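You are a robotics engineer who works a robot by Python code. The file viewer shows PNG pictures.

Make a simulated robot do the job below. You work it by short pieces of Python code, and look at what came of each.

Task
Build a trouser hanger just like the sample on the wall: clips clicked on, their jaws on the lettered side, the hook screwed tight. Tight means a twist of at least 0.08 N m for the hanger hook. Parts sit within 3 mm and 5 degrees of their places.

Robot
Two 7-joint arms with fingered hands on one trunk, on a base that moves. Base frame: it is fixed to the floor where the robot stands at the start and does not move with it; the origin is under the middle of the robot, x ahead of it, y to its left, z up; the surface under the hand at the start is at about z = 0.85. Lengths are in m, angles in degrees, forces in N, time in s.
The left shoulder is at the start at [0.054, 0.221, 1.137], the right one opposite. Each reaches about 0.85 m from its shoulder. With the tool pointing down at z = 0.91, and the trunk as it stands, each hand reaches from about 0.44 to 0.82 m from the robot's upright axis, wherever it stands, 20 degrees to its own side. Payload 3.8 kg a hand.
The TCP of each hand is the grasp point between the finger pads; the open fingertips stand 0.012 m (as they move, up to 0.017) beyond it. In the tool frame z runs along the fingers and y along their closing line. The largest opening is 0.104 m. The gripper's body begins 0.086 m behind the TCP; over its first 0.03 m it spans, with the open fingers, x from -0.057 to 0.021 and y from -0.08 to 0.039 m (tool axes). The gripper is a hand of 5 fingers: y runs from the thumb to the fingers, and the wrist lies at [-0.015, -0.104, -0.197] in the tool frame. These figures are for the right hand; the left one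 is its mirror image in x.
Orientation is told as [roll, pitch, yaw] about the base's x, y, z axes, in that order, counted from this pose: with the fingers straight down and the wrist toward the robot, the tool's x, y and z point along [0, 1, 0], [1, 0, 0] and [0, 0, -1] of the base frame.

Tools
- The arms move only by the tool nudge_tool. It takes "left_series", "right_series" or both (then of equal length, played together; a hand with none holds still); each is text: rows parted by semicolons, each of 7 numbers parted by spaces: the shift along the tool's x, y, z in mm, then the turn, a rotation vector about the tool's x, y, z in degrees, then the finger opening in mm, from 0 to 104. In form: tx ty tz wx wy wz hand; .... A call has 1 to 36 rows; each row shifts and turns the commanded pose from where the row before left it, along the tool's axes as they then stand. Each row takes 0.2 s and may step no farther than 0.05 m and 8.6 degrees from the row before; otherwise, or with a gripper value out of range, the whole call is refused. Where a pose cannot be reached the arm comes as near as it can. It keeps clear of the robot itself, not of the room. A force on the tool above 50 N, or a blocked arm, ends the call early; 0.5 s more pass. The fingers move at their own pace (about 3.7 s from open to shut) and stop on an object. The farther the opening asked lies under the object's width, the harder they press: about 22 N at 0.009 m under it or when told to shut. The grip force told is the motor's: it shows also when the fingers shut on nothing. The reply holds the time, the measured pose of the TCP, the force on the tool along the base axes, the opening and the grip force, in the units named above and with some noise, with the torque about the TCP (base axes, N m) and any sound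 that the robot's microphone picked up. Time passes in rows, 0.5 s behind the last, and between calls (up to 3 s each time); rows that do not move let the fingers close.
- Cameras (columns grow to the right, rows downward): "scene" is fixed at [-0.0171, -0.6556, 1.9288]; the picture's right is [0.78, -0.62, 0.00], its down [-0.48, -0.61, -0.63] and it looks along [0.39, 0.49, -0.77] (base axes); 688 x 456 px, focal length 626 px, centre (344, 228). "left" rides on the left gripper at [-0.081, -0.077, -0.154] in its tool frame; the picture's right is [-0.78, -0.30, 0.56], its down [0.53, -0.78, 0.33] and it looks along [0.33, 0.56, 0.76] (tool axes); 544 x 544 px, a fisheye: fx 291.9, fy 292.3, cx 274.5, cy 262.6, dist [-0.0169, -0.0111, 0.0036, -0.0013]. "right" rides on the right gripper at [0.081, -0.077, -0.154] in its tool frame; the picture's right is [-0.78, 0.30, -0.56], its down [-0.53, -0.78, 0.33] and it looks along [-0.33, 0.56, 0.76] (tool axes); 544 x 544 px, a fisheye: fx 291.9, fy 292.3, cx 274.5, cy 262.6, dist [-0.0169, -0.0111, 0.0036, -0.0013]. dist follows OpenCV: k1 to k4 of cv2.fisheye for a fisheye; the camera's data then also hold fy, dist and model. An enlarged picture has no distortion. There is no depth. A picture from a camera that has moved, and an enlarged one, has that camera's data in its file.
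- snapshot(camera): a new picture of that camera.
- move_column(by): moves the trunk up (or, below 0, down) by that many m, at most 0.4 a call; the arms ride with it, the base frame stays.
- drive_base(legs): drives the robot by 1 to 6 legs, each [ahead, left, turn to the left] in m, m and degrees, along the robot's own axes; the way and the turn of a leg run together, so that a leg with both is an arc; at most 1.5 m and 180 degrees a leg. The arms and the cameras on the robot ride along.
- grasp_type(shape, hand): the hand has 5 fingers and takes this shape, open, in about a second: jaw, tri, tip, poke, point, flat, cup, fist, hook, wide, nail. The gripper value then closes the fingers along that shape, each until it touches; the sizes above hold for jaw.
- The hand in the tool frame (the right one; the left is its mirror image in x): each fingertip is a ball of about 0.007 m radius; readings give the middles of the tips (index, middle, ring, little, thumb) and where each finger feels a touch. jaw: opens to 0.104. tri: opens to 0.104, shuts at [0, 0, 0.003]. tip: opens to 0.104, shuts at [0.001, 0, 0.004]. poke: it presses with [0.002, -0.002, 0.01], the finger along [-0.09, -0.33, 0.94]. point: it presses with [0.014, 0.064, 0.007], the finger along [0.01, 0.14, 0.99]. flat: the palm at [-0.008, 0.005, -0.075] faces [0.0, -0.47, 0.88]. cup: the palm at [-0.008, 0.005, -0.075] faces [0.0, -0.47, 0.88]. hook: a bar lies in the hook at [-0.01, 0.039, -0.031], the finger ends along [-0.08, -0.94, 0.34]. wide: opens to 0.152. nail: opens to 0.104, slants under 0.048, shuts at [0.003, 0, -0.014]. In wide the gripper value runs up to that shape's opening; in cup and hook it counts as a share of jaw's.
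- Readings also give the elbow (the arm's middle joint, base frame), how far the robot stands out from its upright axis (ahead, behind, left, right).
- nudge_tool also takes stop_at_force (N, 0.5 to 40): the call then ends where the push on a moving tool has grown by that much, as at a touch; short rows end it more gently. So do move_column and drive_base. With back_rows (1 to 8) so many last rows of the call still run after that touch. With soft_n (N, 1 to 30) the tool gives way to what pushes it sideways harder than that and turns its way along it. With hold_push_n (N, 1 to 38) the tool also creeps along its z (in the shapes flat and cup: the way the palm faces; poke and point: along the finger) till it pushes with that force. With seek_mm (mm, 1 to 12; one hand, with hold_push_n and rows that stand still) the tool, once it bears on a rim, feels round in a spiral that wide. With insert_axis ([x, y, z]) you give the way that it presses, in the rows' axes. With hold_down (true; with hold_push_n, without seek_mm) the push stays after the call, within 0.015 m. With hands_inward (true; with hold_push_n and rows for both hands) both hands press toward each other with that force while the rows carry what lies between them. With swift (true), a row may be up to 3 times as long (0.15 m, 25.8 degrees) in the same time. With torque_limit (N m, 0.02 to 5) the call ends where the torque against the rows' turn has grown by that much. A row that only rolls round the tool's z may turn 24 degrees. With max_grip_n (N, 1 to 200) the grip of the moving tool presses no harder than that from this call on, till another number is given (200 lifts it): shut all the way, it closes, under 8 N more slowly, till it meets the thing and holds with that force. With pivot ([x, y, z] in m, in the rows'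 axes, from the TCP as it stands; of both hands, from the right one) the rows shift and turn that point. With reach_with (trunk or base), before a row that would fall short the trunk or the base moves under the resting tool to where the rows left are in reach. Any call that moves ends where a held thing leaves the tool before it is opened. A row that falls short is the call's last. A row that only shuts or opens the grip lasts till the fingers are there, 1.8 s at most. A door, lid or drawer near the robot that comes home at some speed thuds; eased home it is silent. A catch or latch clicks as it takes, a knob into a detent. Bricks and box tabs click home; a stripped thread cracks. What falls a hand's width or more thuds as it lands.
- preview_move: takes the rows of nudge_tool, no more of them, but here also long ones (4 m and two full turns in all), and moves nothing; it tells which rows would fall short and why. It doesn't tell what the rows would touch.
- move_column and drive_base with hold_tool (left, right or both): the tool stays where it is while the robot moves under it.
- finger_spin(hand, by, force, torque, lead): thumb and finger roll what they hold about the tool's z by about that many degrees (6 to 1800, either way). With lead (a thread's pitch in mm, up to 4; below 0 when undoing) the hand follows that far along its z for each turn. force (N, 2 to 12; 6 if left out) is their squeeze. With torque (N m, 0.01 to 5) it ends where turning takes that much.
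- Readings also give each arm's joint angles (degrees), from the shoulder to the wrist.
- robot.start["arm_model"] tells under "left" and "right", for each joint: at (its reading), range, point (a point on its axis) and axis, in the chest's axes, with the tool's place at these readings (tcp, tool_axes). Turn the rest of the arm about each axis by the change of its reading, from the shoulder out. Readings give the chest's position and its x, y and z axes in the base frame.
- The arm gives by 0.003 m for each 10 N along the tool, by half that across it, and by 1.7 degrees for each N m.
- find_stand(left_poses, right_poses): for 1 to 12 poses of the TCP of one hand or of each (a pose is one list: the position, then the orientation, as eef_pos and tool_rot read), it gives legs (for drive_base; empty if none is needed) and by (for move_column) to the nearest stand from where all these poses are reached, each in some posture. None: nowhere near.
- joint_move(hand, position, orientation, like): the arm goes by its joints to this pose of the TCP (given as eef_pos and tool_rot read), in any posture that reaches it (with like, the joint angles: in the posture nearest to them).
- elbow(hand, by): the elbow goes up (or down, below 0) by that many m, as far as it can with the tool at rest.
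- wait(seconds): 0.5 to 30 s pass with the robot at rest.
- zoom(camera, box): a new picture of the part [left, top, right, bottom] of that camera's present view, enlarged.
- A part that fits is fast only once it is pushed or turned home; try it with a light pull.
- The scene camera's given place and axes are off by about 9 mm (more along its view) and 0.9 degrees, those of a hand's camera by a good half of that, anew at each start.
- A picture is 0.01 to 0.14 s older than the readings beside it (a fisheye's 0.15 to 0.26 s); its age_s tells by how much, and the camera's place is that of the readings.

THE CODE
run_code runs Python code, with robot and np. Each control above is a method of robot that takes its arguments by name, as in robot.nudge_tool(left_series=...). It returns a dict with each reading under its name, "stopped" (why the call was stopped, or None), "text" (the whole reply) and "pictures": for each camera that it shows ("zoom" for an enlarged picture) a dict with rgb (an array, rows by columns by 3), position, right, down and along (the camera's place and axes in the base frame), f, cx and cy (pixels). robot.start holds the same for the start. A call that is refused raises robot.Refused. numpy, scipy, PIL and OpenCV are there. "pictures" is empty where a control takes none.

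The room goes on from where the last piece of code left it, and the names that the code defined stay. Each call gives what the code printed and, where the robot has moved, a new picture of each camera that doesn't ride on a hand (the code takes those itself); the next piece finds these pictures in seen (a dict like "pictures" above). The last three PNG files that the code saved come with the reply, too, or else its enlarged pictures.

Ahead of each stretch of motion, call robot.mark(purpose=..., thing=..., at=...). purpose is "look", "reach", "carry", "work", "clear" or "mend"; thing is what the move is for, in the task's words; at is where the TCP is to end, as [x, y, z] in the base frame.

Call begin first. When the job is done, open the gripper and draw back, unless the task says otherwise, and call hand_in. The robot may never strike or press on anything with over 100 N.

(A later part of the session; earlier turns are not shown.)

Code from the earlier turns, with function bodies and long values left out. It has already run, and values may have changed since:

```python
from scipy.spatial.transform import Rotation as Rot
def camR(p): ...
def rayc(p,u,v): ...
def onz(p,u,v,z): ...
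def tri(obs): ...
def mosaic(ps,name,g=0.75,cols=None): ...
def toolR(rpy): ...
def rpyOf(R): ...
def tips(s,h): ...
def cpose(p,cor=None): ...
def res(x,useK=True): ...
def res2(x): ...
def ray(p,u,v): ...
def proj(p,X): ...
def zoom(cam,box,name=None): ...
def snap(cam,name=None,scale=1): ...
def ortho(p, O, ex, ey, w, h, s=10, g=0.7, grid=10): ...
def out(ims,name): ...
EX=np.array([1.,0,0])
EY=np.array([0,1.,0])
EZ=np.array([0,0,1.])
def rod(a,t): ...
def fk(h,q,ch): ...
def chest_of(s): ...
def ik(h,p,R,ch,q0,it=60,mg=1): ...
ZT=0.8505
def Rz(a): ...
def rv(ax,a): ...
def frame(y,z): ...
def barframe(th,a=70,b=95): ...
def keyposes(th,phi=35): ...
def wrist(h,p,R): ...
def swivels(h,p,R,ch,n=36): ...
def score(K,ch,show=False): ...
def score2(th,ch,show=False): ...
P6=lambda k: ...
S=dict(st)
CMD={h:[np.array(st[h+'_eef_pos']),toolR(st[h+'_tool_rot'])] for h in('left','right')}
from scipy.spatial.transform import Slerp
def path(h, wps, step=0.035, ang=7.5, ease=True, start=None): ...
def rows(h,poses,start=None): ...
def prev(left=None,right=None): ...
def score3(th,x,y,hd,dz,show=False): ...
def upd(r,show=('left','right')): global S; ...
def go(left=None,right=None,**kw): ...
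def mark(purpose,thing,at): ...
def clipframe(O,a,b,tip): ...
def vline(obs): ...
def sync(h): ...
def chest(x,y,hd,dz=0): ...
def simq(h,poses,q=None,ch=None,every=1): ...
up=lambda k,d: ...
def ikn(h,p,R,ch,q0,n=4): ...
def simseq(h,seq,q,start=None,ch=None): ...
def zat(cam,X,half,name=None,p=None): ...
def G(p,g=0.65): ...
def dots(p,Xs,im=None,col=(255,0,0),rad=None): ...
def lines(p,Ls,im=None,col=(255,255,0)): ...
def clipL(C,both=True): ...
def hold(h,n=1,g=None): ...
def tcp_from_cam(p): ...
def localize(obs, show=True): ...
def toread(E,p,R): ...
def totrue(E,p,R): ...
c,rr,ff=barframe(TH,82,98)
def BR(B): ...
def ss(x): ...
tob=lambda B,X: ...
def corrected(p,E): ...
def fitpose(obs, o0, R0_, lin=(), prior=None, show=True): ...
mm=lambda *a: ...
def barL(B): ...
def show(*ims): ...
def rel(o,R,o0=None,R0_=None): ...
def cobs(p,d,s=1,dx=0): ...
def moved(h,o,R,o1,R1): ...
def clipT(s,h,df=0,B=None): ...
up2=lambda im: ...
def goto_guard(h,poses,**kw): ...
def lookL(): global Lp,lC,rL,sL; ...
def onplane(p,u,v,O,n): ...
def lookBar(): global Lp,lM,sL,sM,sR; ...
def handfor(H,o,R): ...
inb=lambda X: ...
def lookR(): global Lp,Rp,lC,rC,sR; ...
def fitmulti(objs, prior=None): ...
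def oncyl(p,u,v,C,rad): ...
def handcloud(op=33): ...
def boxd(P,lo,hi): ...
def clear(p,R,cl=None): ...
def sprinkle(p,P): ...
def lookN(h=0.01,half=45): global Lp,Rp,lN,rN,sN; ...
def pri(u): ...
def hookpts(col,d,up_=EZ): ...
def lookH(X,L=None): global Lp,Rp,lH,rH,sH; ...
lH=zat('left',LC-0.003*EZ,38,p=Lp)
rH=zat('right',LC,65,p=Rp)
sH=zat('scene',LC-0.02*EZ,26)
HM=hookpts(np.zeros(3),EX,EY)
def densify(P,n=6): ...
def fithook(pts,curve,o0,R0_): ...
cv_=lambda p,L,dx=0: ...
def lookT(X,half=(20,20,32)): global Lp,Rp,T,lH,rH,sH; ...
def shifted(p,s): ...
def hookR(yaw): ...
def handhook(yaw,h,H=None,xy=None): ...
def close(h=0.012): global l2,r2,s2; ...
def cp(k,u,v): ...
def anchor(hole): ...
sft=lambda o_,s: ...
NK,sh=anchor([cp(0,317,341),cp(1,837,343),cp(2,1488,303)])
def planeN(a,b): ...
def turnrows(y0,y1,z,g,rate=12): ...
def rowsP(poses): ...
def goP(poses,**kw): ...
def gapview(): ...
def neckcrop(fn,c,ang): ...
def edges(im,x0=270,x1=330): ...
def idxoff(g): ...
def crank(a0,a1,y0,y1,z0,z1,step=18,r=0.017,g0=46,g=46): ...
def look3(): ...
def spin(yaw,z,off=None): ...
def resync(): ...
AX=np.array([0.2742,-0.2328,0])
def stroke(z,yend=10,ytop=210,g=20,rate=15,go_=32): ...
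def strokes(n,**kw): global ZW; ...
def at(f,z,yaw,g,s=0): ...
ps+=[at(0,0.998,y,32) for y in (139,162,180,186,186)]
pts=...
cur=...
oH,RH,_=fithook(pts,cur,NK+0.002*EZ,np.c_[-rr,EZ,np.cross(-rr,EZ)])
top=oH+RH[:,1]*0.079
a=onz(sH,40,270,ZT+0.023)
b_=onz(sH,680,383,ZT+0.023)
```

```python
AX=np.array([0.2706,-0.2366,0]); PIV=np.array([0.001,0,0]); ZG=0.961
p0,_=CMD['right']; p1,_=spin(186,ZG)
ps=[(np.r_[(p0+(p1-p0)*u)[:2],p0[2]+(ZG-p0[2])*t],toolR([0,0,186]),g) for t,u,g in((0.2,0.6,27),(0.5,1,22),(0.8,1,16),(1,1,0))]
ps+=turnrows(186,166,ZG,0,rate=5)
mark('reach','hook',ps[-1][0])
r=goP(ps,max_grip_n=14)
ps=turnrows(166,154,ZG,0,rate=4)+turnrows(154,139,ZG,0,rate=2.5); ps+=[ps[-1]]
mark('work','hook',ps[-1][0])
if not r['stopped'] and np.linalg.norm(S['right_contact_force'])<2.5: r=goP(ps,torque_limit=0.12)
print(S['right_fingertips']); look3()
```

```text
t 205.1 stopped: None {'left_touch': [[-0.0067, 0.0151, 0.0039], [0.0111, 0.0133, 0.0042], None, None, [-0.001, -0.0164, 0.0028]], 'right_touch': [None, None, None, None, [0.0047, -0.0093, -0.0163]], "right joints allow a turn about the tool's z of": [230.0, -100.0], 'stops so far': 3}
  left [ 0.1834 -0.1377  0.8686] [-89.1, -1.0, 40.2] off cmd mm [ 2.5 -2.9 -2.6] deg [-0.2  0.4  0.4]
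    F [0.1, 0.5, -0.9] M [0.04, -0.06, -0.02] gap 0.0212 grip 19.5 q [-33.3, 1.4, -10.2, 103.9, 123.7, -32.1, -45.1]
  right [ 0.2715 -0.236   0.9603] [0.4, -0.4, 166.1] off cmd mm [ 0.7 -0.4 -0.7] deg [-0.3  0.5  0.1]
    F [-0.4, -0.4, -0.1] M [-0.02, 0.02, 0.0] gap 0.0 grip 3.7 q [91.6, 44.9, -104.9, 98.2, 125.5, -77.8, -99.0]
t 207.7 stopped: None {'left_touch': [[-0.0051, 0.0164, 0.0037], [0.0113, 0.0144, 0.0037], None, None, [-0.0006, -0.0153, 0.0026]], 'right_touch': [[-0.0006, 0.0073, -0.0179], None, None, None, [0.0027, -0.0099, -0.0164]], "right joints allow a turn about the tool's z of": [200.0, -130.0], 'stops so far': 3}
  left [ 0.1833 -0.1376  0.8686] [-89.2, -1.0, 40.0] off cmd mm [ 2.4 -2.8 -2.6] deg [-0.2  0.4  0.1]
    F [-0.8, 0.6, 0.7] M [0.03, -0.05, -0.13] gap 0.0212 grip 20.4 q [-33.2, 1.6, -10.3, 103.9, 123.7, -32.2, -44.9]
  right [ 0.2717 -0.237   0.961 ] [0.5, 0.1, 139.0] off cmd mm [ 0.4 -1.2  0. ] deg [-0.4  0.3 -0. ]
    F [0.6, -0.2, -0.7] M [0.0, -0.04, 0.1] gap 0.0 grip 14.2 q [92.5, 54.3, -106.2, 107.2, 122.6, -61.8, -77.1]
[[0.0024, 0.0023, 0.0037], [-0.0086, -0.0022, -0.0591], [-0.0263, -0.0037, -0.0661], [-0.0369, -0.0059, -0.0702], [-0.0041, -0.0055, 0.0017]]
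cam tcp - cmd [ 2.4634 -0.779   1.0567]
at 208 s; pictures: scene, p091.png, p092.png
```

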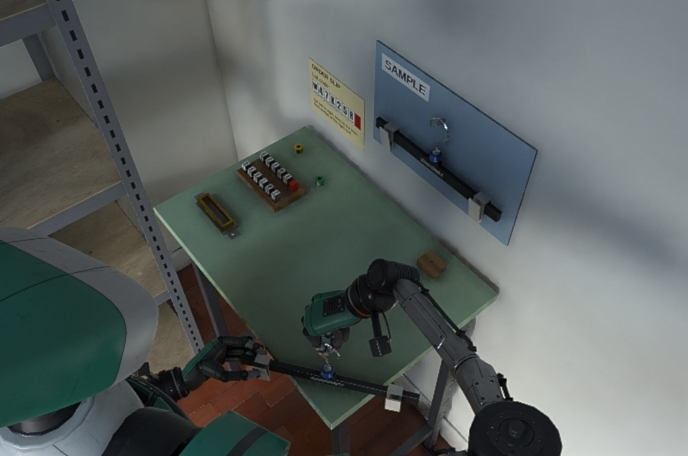

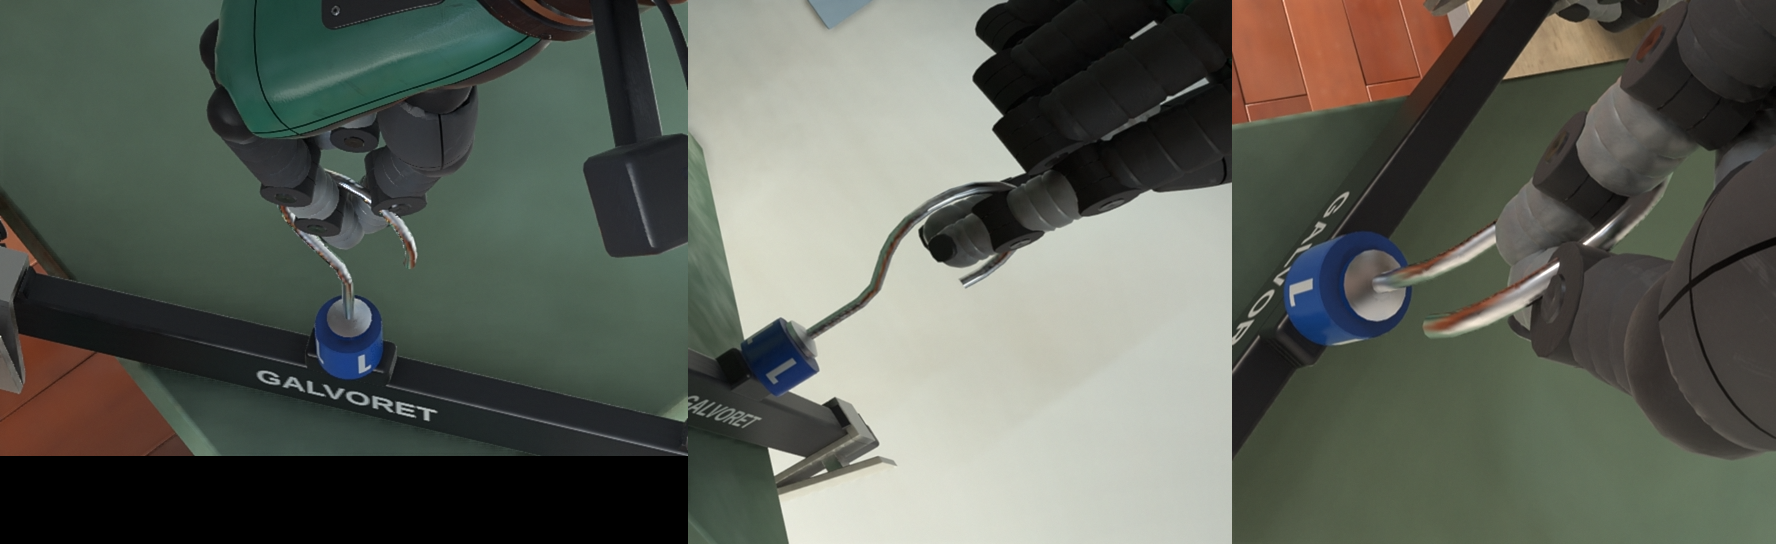

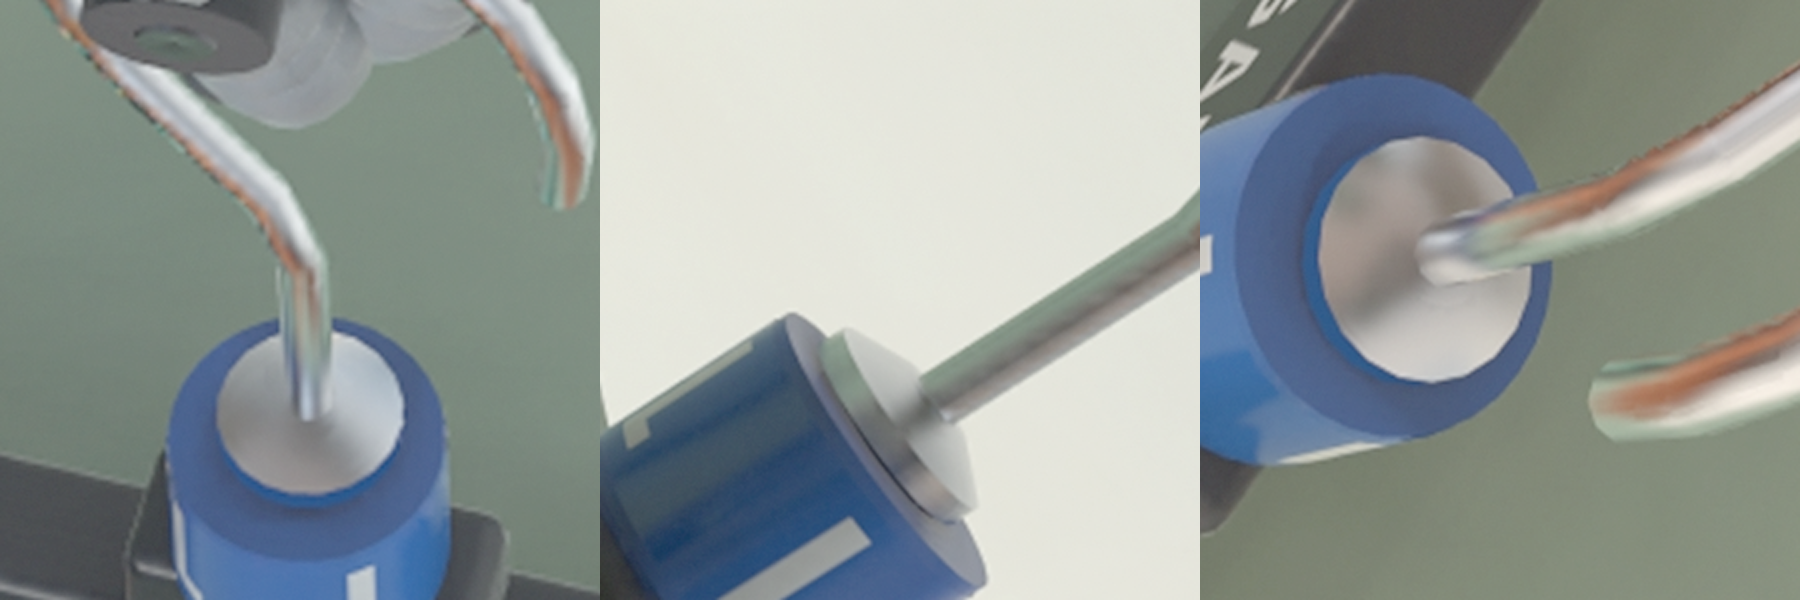

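```python
def avgM(n):
    o=[]
    for i in range(n):
        r=robot.wait(seconds=0.5); o.append(np.r_[r['right_moment'],r['left_moment'],r['right_mean force'] if 'right_mean force' in r else r['right_contact_force']])
    o=np.array(o); print(o[:,2],o[:,5],'mean',o.mean(0).round(3)); return r
pts=[cp(0,310,411)+(np.zeros(3),),cp(1,911,417)+(np.zeros(3),),cp(2,1425,259)+(np.zeros(3),),(rH,1428-1232,327,HM[0]),(lH,965-688,284,HM[0]),(sH,410,265,HM[0])]
cur=[(lH,u-688,v) for u,v in((850,308),(890,245),(935,203),(985,188))]+[(rH,u-1232,v) for u,v in((1470,247),(1520,294))]+[(sH,u,v) for u,v in((316,247),(350,186),(403,231))]
oH2,RH2,_=fithook(pts,cur,oH,RH)
print(oH2,'stem',RH2[:,1]@rr,RH2[:,1]@ff,'free-end azimuth',np.degrees(np.arctan2(-RH2[1,0],-RH2[0,0]))%360)
a=onz(sH,40,274,ZT+0.023); b_=onz(sH,680,422,ZT+0.023); print('bar az',np.degrees(np.arctan2(*(b_-a)[1::-1]))%360)
r=avgM(4)
```

```text
res [0.1 0.5 0.3 0.2 1.1 0.3] [-0.3 -0.6 -0.2  0.6 -0.1 -0.1 -0.4 -0.1 -0. ] shift [ 2.  -1.3  0.2 -1.2 -0.8 -0.5]
[ 0.2692 -0.2384  0.9   ] stem -0.005979951628935379 -0.05639234722178081 free-end azimuth 293.73649891687126
bar az 306.9094714835613
[0.11 0.07 0.1  0.11] [-0.13 -0.12 -0.15 -0.15] mean [-0.015 -0.018  0.098  0.025 -0.055 -0.138  0.62   0.053  0.118]
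at 210 s; pictures: scene
```

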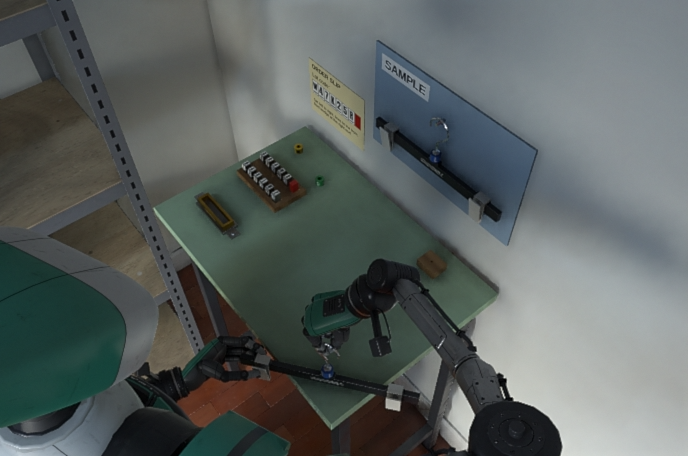

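```python
ps=turnrows(139,131,ZG,0,rate=2); ps+=[ps[-1]]
mark('work','hook',ps[-1][0])
r=goP(ps,torque_limit=0.06); print(S['right_fingertips']); look3(); r=avgM(3)
```

```text
t 211.0 stopped: stopped in row 4 (right hand): the torque grew by the amount asked; the commanded pose is now the measured one {'left_touch': [[-0.0049, 0.0159, 0.0044], [0.0107, 0.0142, 0.0038], None, None, [0.0001, -0.015, 0.0032]], 'right_touch': [[-0.001, 0.0071, -0.0177], None, None, None, [0.0017, -0.0098, -0.0163]], "right joints allow a turn about the tool's z of": [190.0, -140.0], 'stops so far': 3, 'stopped in row 4 (right hand)': 'the torque grew by the amount asked; the commanded pose is now the measured one'}
  left [ 0.1832 -0.1376  0.8688] [-89.2, -1.1, 40.0] off cmd mm [ 2.3 -2.8 -2.4] deg [-0.2  0.3  0.1]
    F [-1.0, 1.5, 0.7] M [-0.04, -0.03, -0.12] gap 0.0212 grip 20.0 q [-33.2, 1.6, -10.2, 103.6, 123.8, -32.3, -45.0]
  right [ 0.2716 -0.2368  0.9596] [0.1, 0.3, 134.2] off cmd mm [ 0.2 -0.9 -1.4] deg [-0.3 -0.1  3.2]
    F [0.6, -1.0, -0.1] M [-0.03, -0.03, 0.13] gap 0.0 grip 14.0 q [93.3, 56.0, -107.5, 109.4, 121.2, -58.0, -72.8]
[[0.0018, 0.0007, 0.004], [-0.0086, -0.0022, -0.0591], [-0.0263, -0.0037, -0.0661], [-0.0369, -0.0059, -0.0702], [-0.0057, -0.0052, 0.0018]]
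cam tcp - cmd [ 0.5983  0.0973 -0.2509]
[0.1  0.11 0.14] [-0.11 -0.11 -0.12] mean [-0.02  -0.017  0.117 -0.033 -0.037 -0.113  0.583 -0.82   0.087]
at 213 s; pictures: scene, p093.png, p094.png
```

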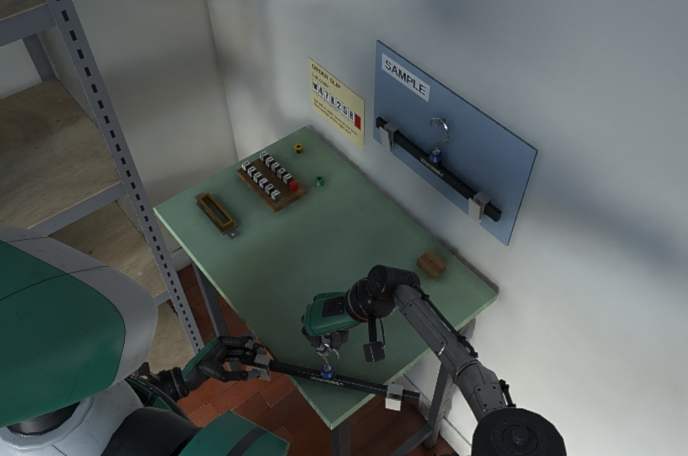

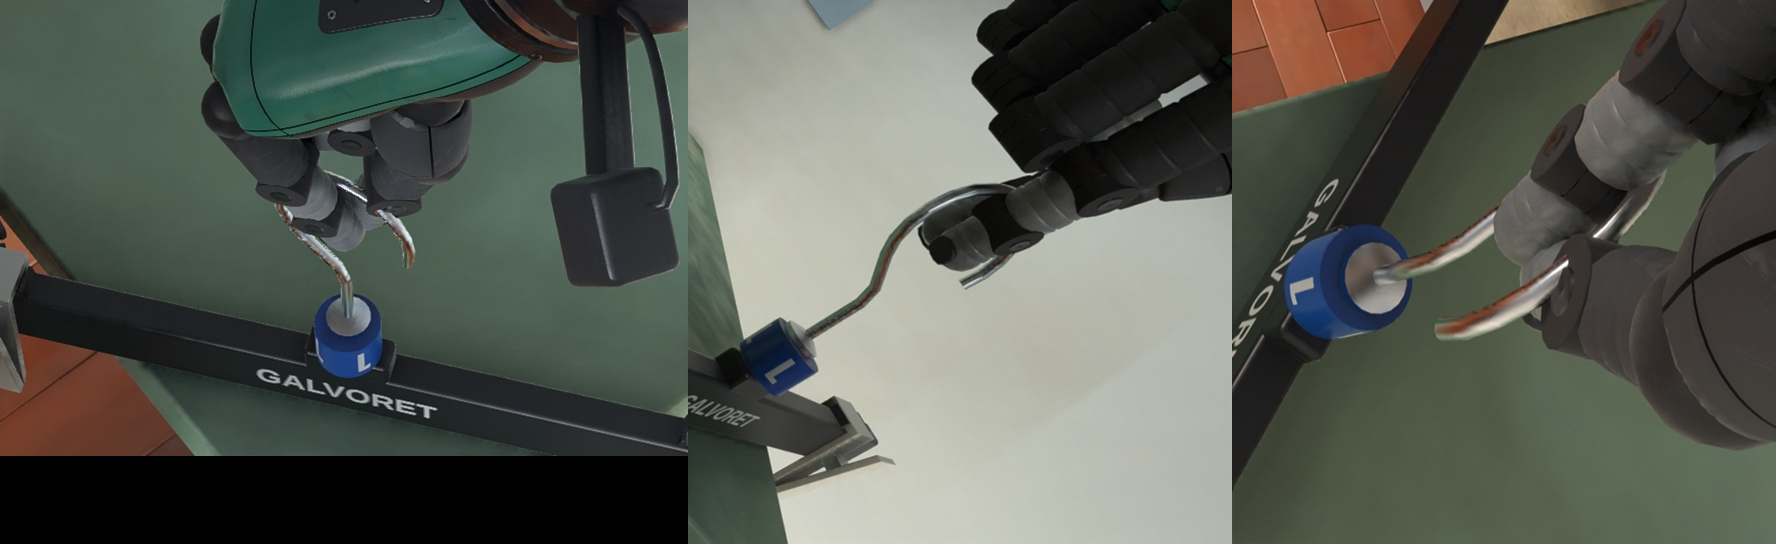

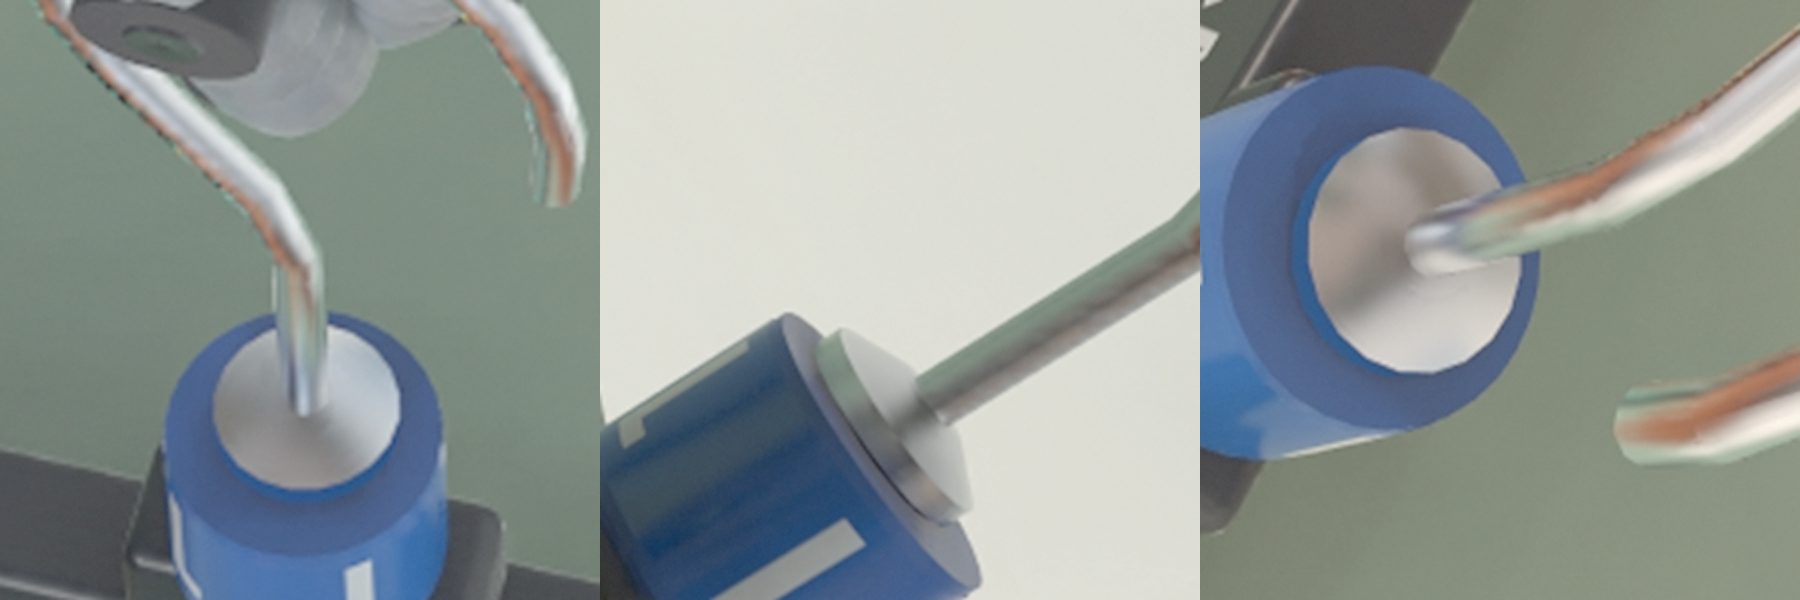

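```python
resync(); CMD['right'][0]=(CMD['right'][0]*2+np.array(r['right_eef_pos']))/3; print(CMD['right'][0])
pH=np.array([0.2712,-0.2362,0.973]); RHh=toolR([0,0,203])
p0,R0_=CMD['right']
ps=path('right',[(p0+(pH-p0)*0.15,toolR([0,0,165]),0),(pH,RHh,0)],ang=8.3); ps+=[ps[-1]]
for tilt,xe,ye in((0,0.425,-0.10),(12,0.425,-0.10),(20,0.425,-0.10)):
    Re=rv(EY,-tilt)@toolR([0,0,163])
    seq=[(pH,RHh,0),(pH+0.045*EZ,RHh,0),(np.array([0.285,ye,1.015]),toolR([0,0,163]),0),(np.array([0.38,ye,0.955]),Re,0),(np.array([xe,ye,0.866]),Re,0)]
    print(tilt); simseq('right',seq,np.array(S['right_joint angles'])); prev(right=seq)
mark('reach','hook',pH)
r=go(right=ps,max_grip_n=9); print(S['right_fingertips']); look3()
```

```text
[ 0.2718 -0.2364  0.96  ]
0
0 [  86.   35.  -96.   93.  115. -101. -121.] maxerr 0.2 elbow [ 0.284 -0.497  1.225] wrist [ 0.362 -0.182  1.17 ]
1 [  92.   36.  -96.   95.  121. -103. -119.] maxerr 0.0 elbow [ 0.286 -0.5    1.253] wrist [ 0.361 -0.182  1.215]
2 [ 83.  21. -83.  75. 117. -89. -87.] maxerr 0.2 elbow [ 0.282 -0.428  1.213] wrist [ 0.389 -0.116  1.212]
3 [  79.    6.  -79.   35.  109.  -98. -111.] maxerr 0.1 elbow [ 0.259 -0.353  1.194] wrist [ 0.484 -0.116  1.152]
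4 [  74.    3.  -84.   25.  110.  -92. -122.] maxerr 37.3 elbow [ 0.221 -0.297  1.175] wrist [ 0.494 -0.139  1.078]
right hand would fall short: row 5 (row 5: the arm is stretched; short by 0.071 m and 0.0 degrees; the last pose is in reach with the trunk moved by -0.2 m; with reach_with the robot looks for a place from which the rows are in reach)
right fingertips at the last pose, as now bent (base frame): [[0.425, -0.102, 0.865], [0.431, -0.093, 0.927], [0.438, -0.077, 0.933], [0.443, -0.067, 0.938], [0.433, -0.096, 0.866]]
12
0 [  86.   35.  -96.   93.  115. -101. -121.] maxerr 0.2 elbow [ 0.284 -0.497  1.225] wrist [ 0.362 -0.182  1.17 ]
1 [  92.   36.  -96.   95.  121. -103. -119.] maxerr 0.0 elbow [ 0.286 -0.5    1.253] wrist [ 0.361 -0.182  1.215]
2 [ 83.  21. -83.  75. 117. -89. -87.] maxerr 0.2 elbow [ 0.282 -0.428  1.213] wrist [ 0.389 -0.116  1.212]
3 [  79.   15.  -83.   57.  103.  -88. -101.] maxerr 0.0 elbow [ 0.274 -0.399  1.196] wrist [ 0.441 -0.116  1.17 ]
4 [  74.   -7.  -77.    9.   95.  -87. -128.] maxerr 3.1 elbow [ 0.226 -0.305  1.174] wrist [ 0.482 -0.119  1.082]
right hand would fall short: row 5 (row 5: the arm is stretched; short by 0.006 m and 0.0 degrees; the last pose is in reach with the trunk moved by -0.15 m; with reach_with the robot looks for a place from which the rows are in reach)
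right fingertips at the last pose, as now bent (base frame): [[0.425, -0.102, 0.864], [0.419, -0.092, 0.926], [0.424, -0.077, 0.934], [0.428, -0.067, 0.94], [0.433, -0.096, 0.867]]
20
0 [  86.   35.  -96.   93.  115. -101. -121.] maxerr 0.2 elbow [ 0.284 -0.497  1.225] wrist [ 0.362 -0.182  1.17 ]
1 [  92.   36.  -96.   95.  121. -103. -119.] maxerr 0.0 elbow [ 0.286 -0.5    1.253] wrist [ 0.361 -0.182  1.215]
2 [ 83.  21. -83.  75. 117. -89. -87.] maxerr 0.2 elbow [ 0.282 -0.428  1.213] wrist [ 0.389 -0.116  1.212]
3 [ 80.  19. -85.  68.  97. -82. -95.] maxerr 0.0 elbow [ 0.278 -0.417  1.2  ] wrist [ 0.411 -0.116  1.176]
4 [  72.    8.  -81.   41.   91.  -80. -112.] maxerr 0.1 elbow [ 0.253 -0.366  1.16 ] wrist [ 0.455 -0.116  1.087]
every row is in reach
right fingertips at the last pose, as now bent (base frame): [[0.426, -0.102, 0.864], [0.41, -0.092, 0.925], [0.415, -0.077, 0.933], [0.418, -0.067, 0.939], [0.433, -0.096, 0.868]]
t 215.2 stopped: None {'left_touch': [[-0.007, 0.015, 0.004], [0.0104, 0.0137, 0.004], None, None, [-0.0004, -0.015, 0.0035]], "right joints allow a turn about the tool's z of": [260.0, -70.0], 'stops so far': 3}
  right [ 0.2717 -0.2361  0.9734] [0.1, 0.2, -157.5] off cmd mm [0.5 0.1 0.4] deg [-0.  -0.2 -0.5]
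    F [-1.5, -0.5, -2.2] M [0.03, 0.0, 0.05] gap 0.0 grip 6.3 q [93.6, 33.7, -105.5, 92.8, 121.3, -95.3, -123.6]
[[0.0018, 0.0007, 0.004], [-0.009, -0.0033, -0.0565], [-0.0253, -0.0047, -0.0631], [-0.0371, -0.007, -0.0677], [-0.0046, -0.006, 0.0029]]
cam tcp - cmd [1.1598 0.5305 0.1376]
at 215 s; pictures: scene, p095.png, p096.png
```

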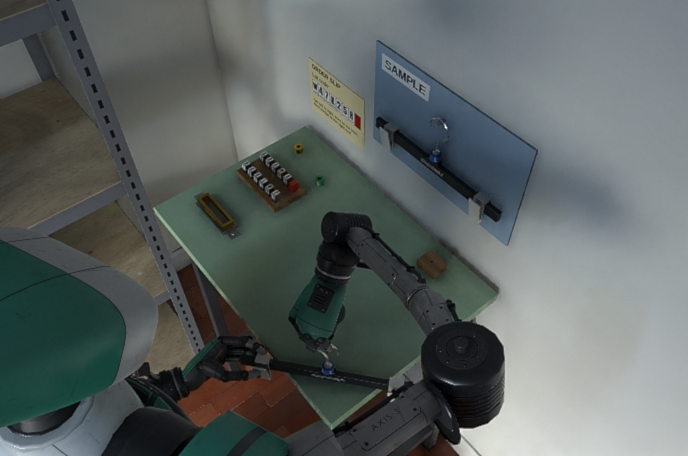

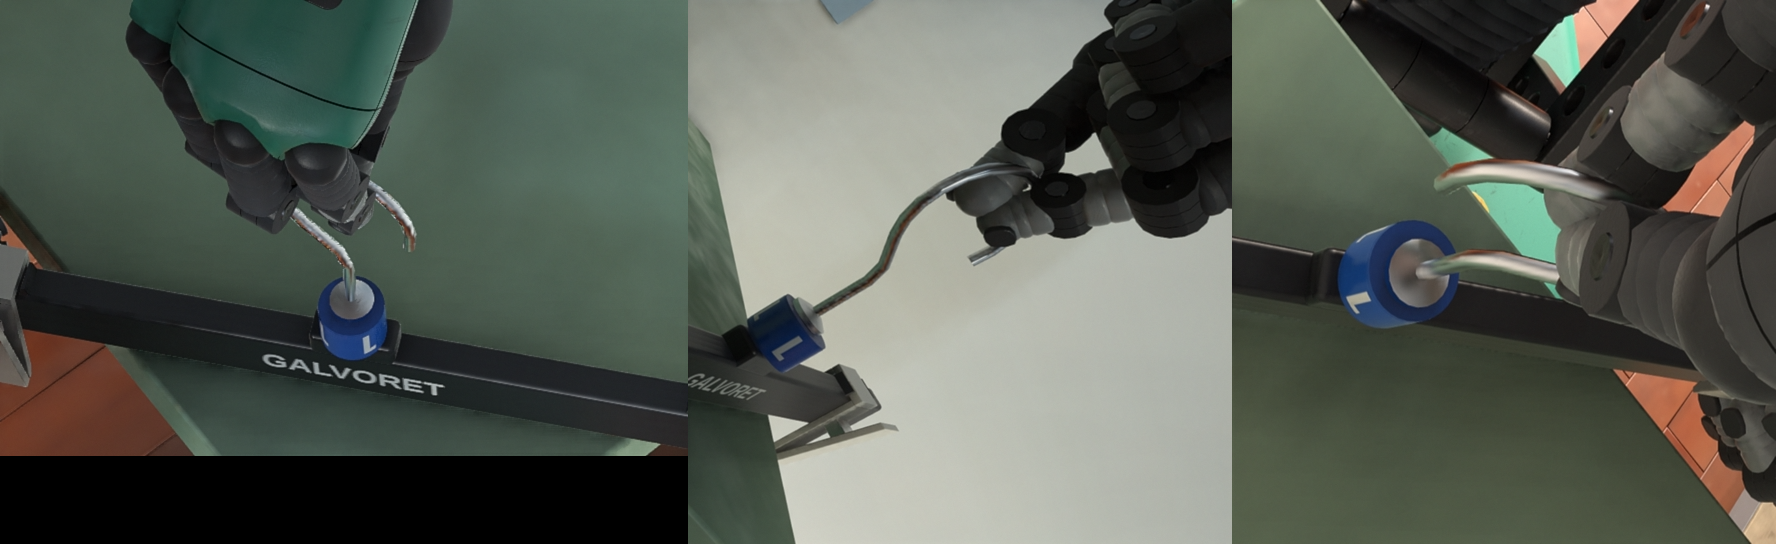

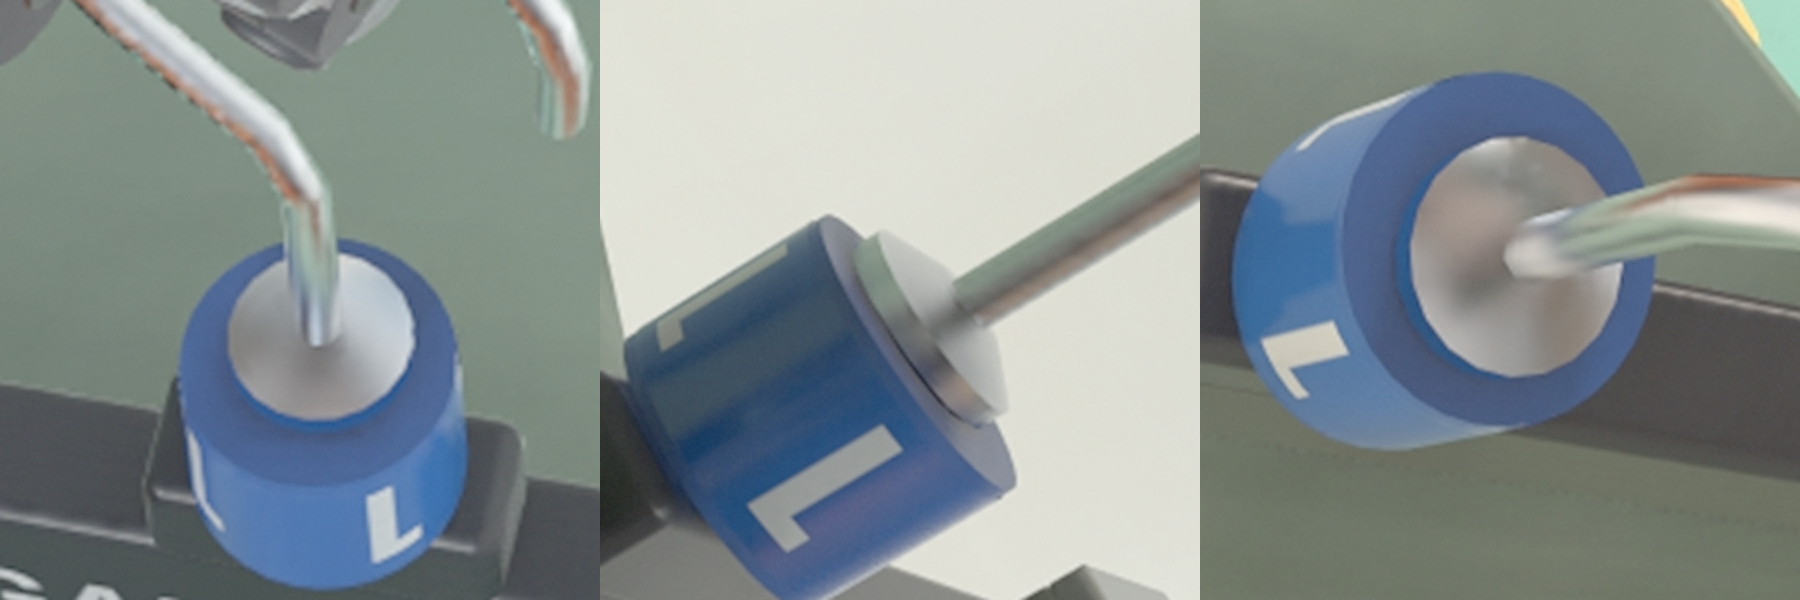

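```python
pl,Rl=CMD['left']; pr,Rr=CMD['right']
L_=hold('left',3,56)+[(pl-rr*d/1000+ff*e/1000,Rl,56) for d,e in((6,0),(22,0),(45,0),(70,3),(92,10),(100,14),(100,14),(100,14),(100,14))]
R_=hold('right',4)+[(pr+EZ*d/1000,Rr,0) for d in(3,10,20,31,40,44,44,44)]
prev(left=L_,right=R_)
```

```text
every row is in reach
left fingertips at the last pose, as now bent (base frame): [[0.125, -0.06, 0.876], [0.125, -0.06, 0.859], [0.116, -0.062, 0.842], [0.111, -0.049, 0.828], [0.094, -0.084, 0.869]]
right fingertips at the last pose, as now bent (base frame): [[0.271, -0.24, 1.014], [0.27, -0.227, 1.075], [0.267, -0.211, 1.082], [0.263, -0.2, 1.087], [0.276, -0.23, 1.015]]
at 215 s; pictures: scene
```

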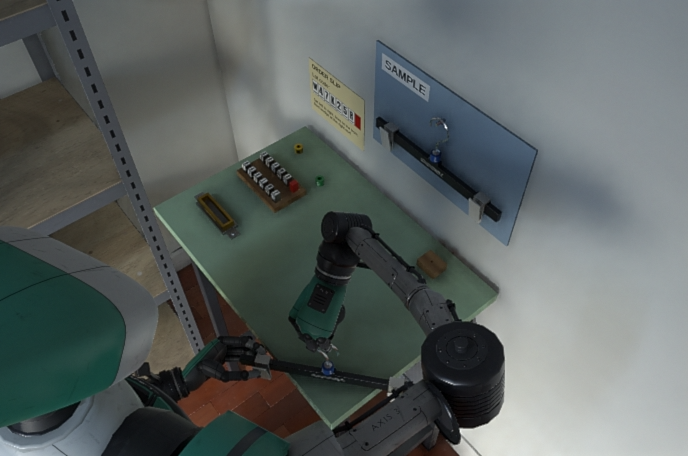

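```python
L_=[(p,R,44) for p,R,g in L_]
mark('carry','trouser hanger',R_[-1][0])
r=go(left=L_,right=R_); print(S['right_fingertips'])
X=CMD['right'][0]-0.09*EZ; Lp=snap('left'); Rp=snap('right'); sW=zat('scene',X,75); show(G(sW),G(Lp),G(Rp))
```

```text
t 218.9 stopped: None {'left_mean force': [0.22, 0.33, -0.31], 'right_mean force': [0.16, -0.24, -0.72], "left joints allow a turn about the tool's z of": [150.0, -70.0], "right joints allow a turn about the tool's z of": [260.0, -70.0], 'stops so far': 3}
  left [ 0.1071 -0.0671  0.8699] [-89.1, -1.0, 40.4] off cmd mm [ 1.2  0.1 -1.3] deg [-0.2  0.4  0.6]
    F [0.2, -0.6, 0.6] M [-0.01, 0.01, 0.02] gap 0.0412 grip 0.0 q [-41.9, 9.5, -0.1, 107.4, 133.3, -41.0, -45.2]
  right [ 0.2729 -0.2354  1.0188] [0.0, 0.2, -157.5] off cmd mm [1.7 0.8 1.8] deg [ 0.1 -0.2 -0.5]
    F [0.1, 0.0, -0.8] M [-0.03, 0.01, -0.01] gap 0.0 grip 8.6 q [96.6, 35.2, -102.1, 94.5, 124.1, -99.6, -121.1]
[[0.0018, 0.0007, 0.004], [-0.0087, -0.0014, -0.0585], [-0.0248, -0.0039, -0.0647], [-0.0369, -0.006, -0.0703], [-0.0052, -0.0045, 0.0028]]
at 220 s; pictures: scene, p097.png
```

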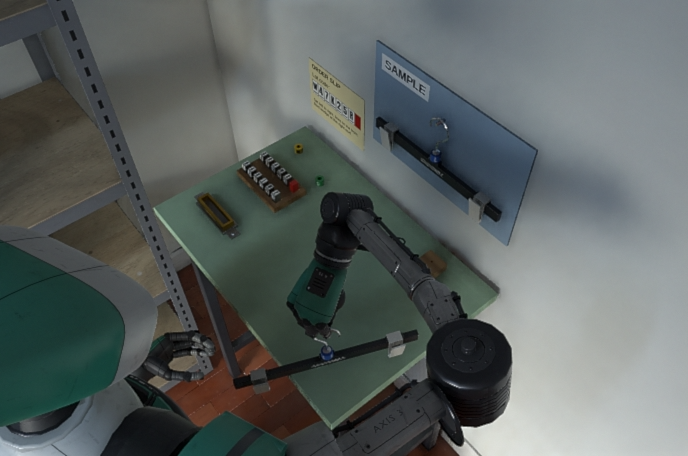

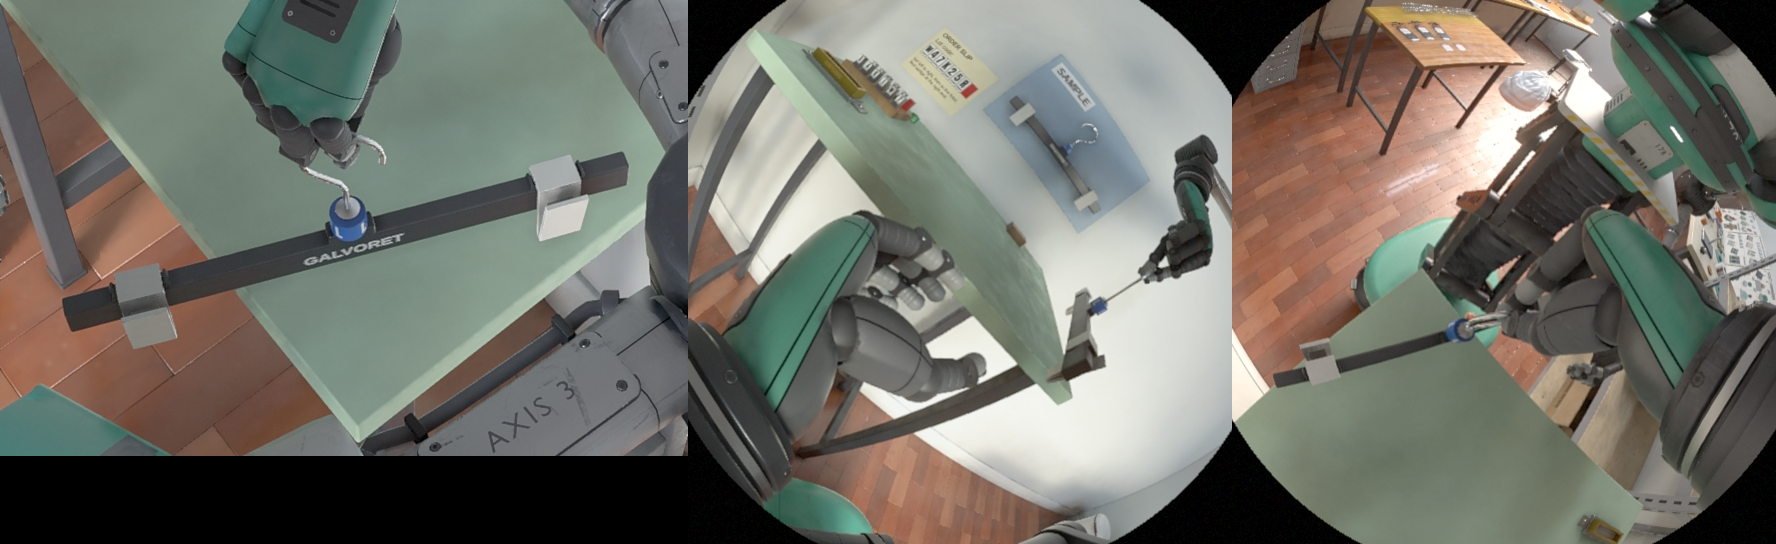

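```python
sW2=zat('scene',X,75); Lp=snap('left'); lW=zat('left',X,90,p=Lp); sW3=zat('scene',X,75); show(G(sW2),G(lW),G(sW3))
zb=ZT+0.023+0.049
a=onz(sW,63,305,zb); b_=onz(sW,626,160,zb); print(a,b_,np.linalg.norm(b_-a),np.degrees(np.arctan2(*(b_-a)[1::-1]))%360)
```

```text
[ 0.1181 -0.1705  0.9225] [ 0.4305 -0.3045  0.9225] 0.33987281855889734 336.79396089371426
at 225 s; pictures: p098.png
```

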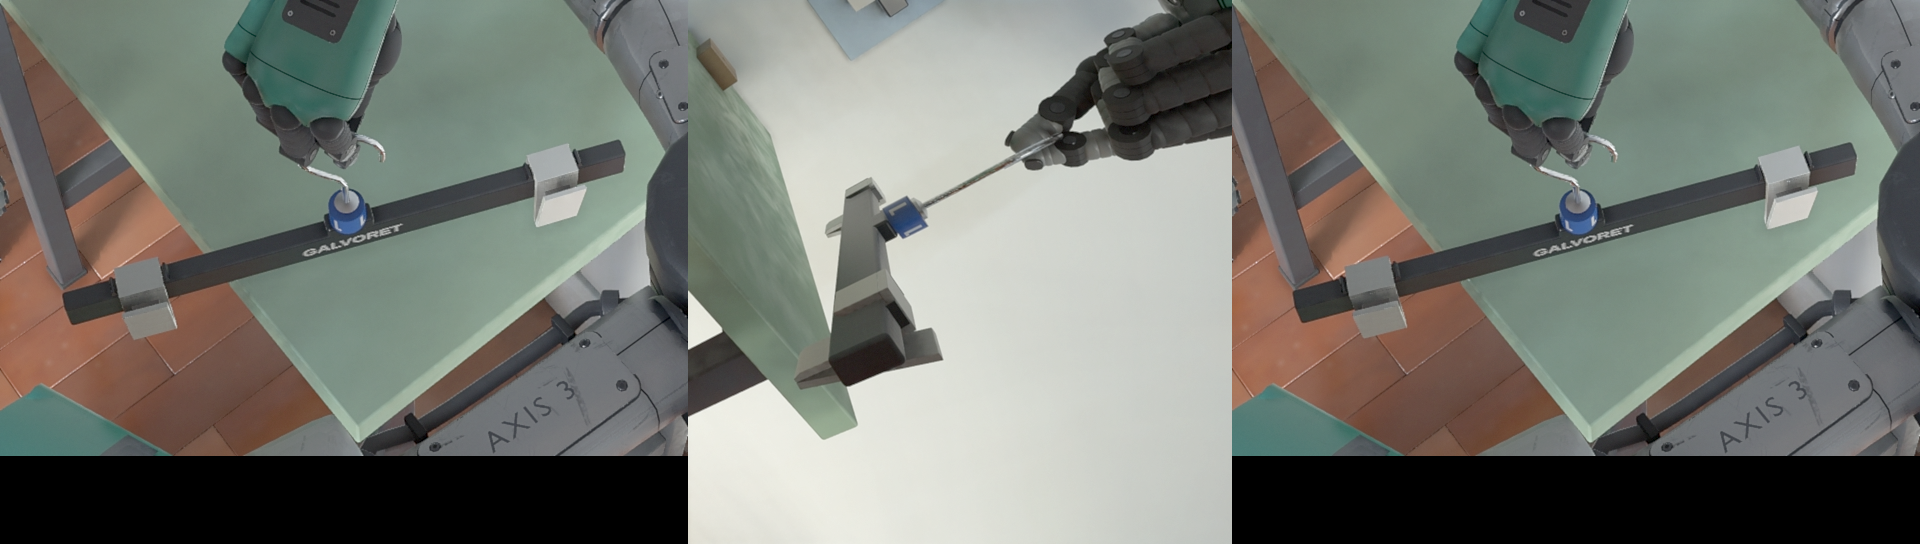

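```python
p0,R0_=CMD['right']; p1=np.array([0.261,-0.112,1.006]); sm_=lambda t:(lambda u:u*u*(3-2*u))(min(max(t,0),1))
ps=[]
for k in range(1,23):
    u=sm_((k-3)/19); p=p0+(p1-p0)*u; p[2]=p0[2]+(p1[2]-p0[2])*sm_((k-15)/7)
    ps.append((p,toolR([0,0,203-67.5*sm_(k/19)]),0))
Re=rv(EY,-16)@toolR([0,0,158])
prev(right=ps+[(np.array([0.38,-0.112,0.94]),Re,0),(np.array([0.425,-0.112,0.865]),Re,0)])
mark('carry','trouser hanger',p1)
r=goto_guard('right',ps)
X=CMD['right'][0]-0.09*EZ; Lp=snap('left'); sW=zat('scene',X,75); lW=zat('left',X,130,p=Lp); show(G(sW),G(lW))
```

```text
every row is in reach
right fingertips at the last pose, as now bent (base frame): [[0.426, -0.115, 0.863], [0.415, -0.105, 0.925], [0.421, -0.091, 0.933], [0.426, -0.081, 0.939], [0.433, -0.11, 0.865]]
t 231.4 stopped: None {"right joints allow a turn about the tool's z of": [40.0, -130.0], 'stops so far': 3}
  right [ 0.2621 -0.1112  1.0058] [-0.2, -0.1, 134.9] off cmd mm [ 1.1  0.8 -0.2] deg [ 0.2 -0.1 -0.6]
    F [0.2, -0.8, -0.4] M [0.02, -0.02, -0.03] gap 0.0 grip 9.2 q [96.6, 34.3, -104.0, 96.7, 125.6, -57.0, -63.7]
at 233 s; pictures: scene, p099.png
```

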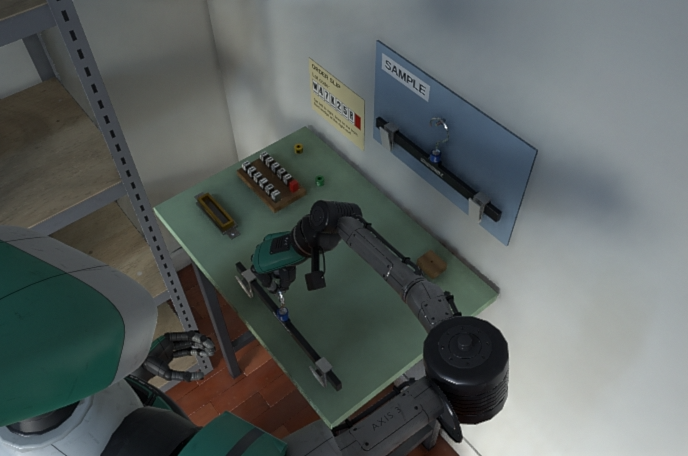

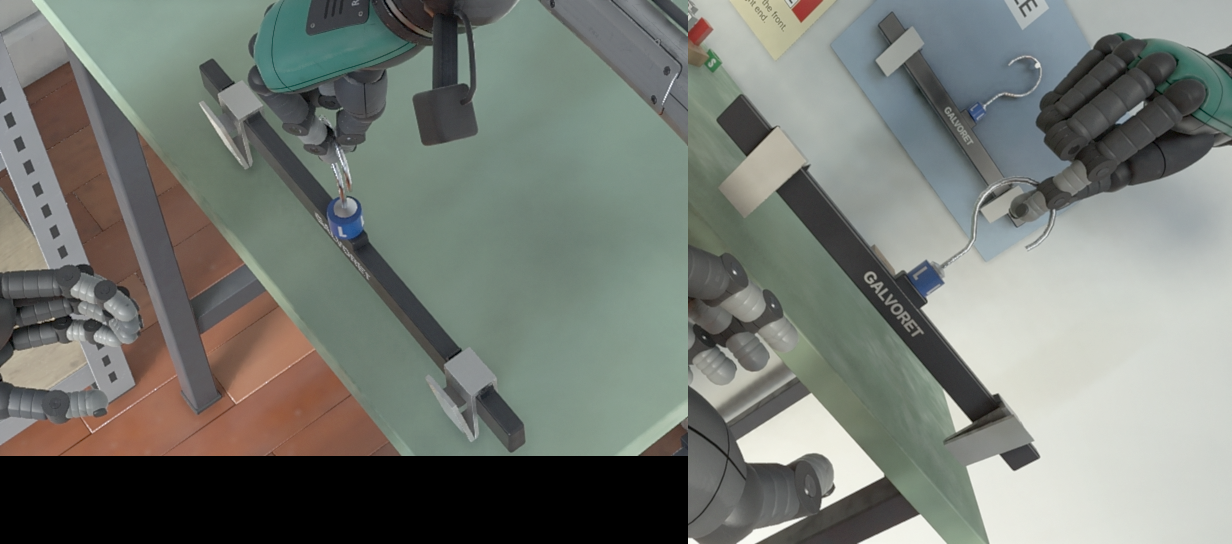

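```python
p0,R0_=CMD['right']; sl=Slerp([0,1],Rot.from_matrix(np.array([R0_,Re]))); xt=0.268
def wire(th):
    t=np.radians(th)
    if th<=55: return np.array([xt+0.155*np.sin(t),ZT+0.155*np.cos(t)])
    w=wire(55); h=w[1]-ZT; xb=w[0]-np.sqrt(0.128**2-h*h); a=np.arcsin(h/0.128)-np.radians(th-55)*0.155/0.128
    return np.array([xb+0.128*np.cos(a),ZT+0.128*np.sin(a)])
ps=[(np.array([0.263,-0.112,1.002]),R0_,0),(np.array([0.268,-0.112,0.9965]),R0_,0)]
ths=[3,8,15,23,32,41,50,59,67,74,79,82,83]
for th in ths:
    w=wire(th); R=sl(sm_((th-8)/70)).as_matrix()
    ps.append((np.array([w[0]+0.003*th/83,-0.112,w[1]-0.001*(1-th/83)])+R@np.array([0,0,0.0095]),R,0))
ps+=[ps[-1]]
print(np.array([p for p,_,_ in ps])); prev(right=ps)
mark('carry','trouser hanger',ps[-1][0])
if ps[-1][0][2]>ZT+0.014:
    r=goto_guard('right',ps)
    X=CMD['right'][0]-0.07*EX; Rp=snap('right'); sW=zat('scene',X,75); rW=zat('right',CMD['right'][0]-0.02*EX,90,p=Rp); Lp=snap('left'); lW=zat('left',X,60,p=Lp); show(G(sW),G(lW),G(rW))
```

```text
[[ 0.263  -0.112   1.002 ]
 [ 0.268  -0.112   0.9965]
 [ 0.2762 -0.112   0.9948]
 [ 0.2899 -0.112   0.9936]
 [ 0.3087 -0.112   0.9899]
 [ 0.3297 -0.1121  0.983 ]
 [ 0.352  -0.1121  0.9719]
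 [ 0.3724 -0.1121  0.9576]
 [ 0.3903 -0.1121  0.9404]
 [ 0.4064 -0.1121  0.9218]
 [ 0.4192 -0.112   0.9041]
 [ 0.4277 -0.112   0.8871]
 [ 0.432  -0.112   0.8743]
 [ 0.434  -0.112   0.8664]
 [ 0.4345 -0.112   0.8638]
 [ 0.4345 -0.112   0.8638]]
every row is in reach
right fingertips at the last pose, as now bent (base frame): [[0.436, -0.115, 0.862], [0.424, -0.105, 0.924], [0.43, -0.091, 0.932], [0.435, -0.081, 0.938], [0.443, -0.11, 0.864]]
at 236 s; pictures: scene
```

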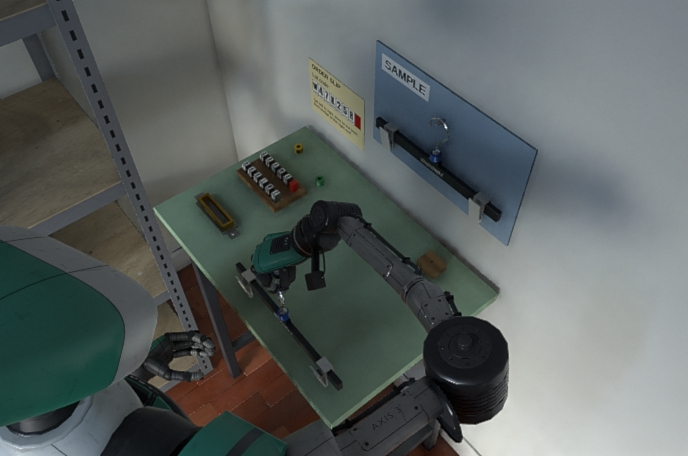

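```python
ps=ps[:-3]; ps+=[(np.array([0.4335,-0.112,0.868]),Re,0)]*2
mark('carry','trouser hanger',ps[-1][0])
r=goto_guard('right',ps)
def lookW():
    global Rp,Lp,sW,lW,rW
    X=np.array([0.36,-0.112,0.87]); Rp=snap('right'); sW=zat('scene',X,75); rW=zat('right',np.array([0.41,-0.112,0.865]),90,p=Rp); Lp=snap('left'); lW=zat('left',X+0.03*EX,50,p=Lp); show(G(sW),G(lW),G(rW))
lookW()
```

```text
t 239.9 stopped: None {'right_touch': [[0.0028, -0.0037, -0.0129], None, None, None, None], "right joints allow a turn about the tool's z of": [60.0, -10.0], 'stops so far': 3}
  right [ 0.4354 -0.1109  0.8693] [-6.2, 14.8, 156.6] off cmd mm [1.9 1.1 1.3] deg [ 0.1 -0.  -0.6]
    F [0.6, 1.2, -0.1] M [-0.01, -0.02, 0.0] gap 0.0 grip 4.3 q [80.6, 7.8, -104.5, 36.1, 119.9, -73.4, -115.2]
at 240 s; pictures: scene, p100.png
```

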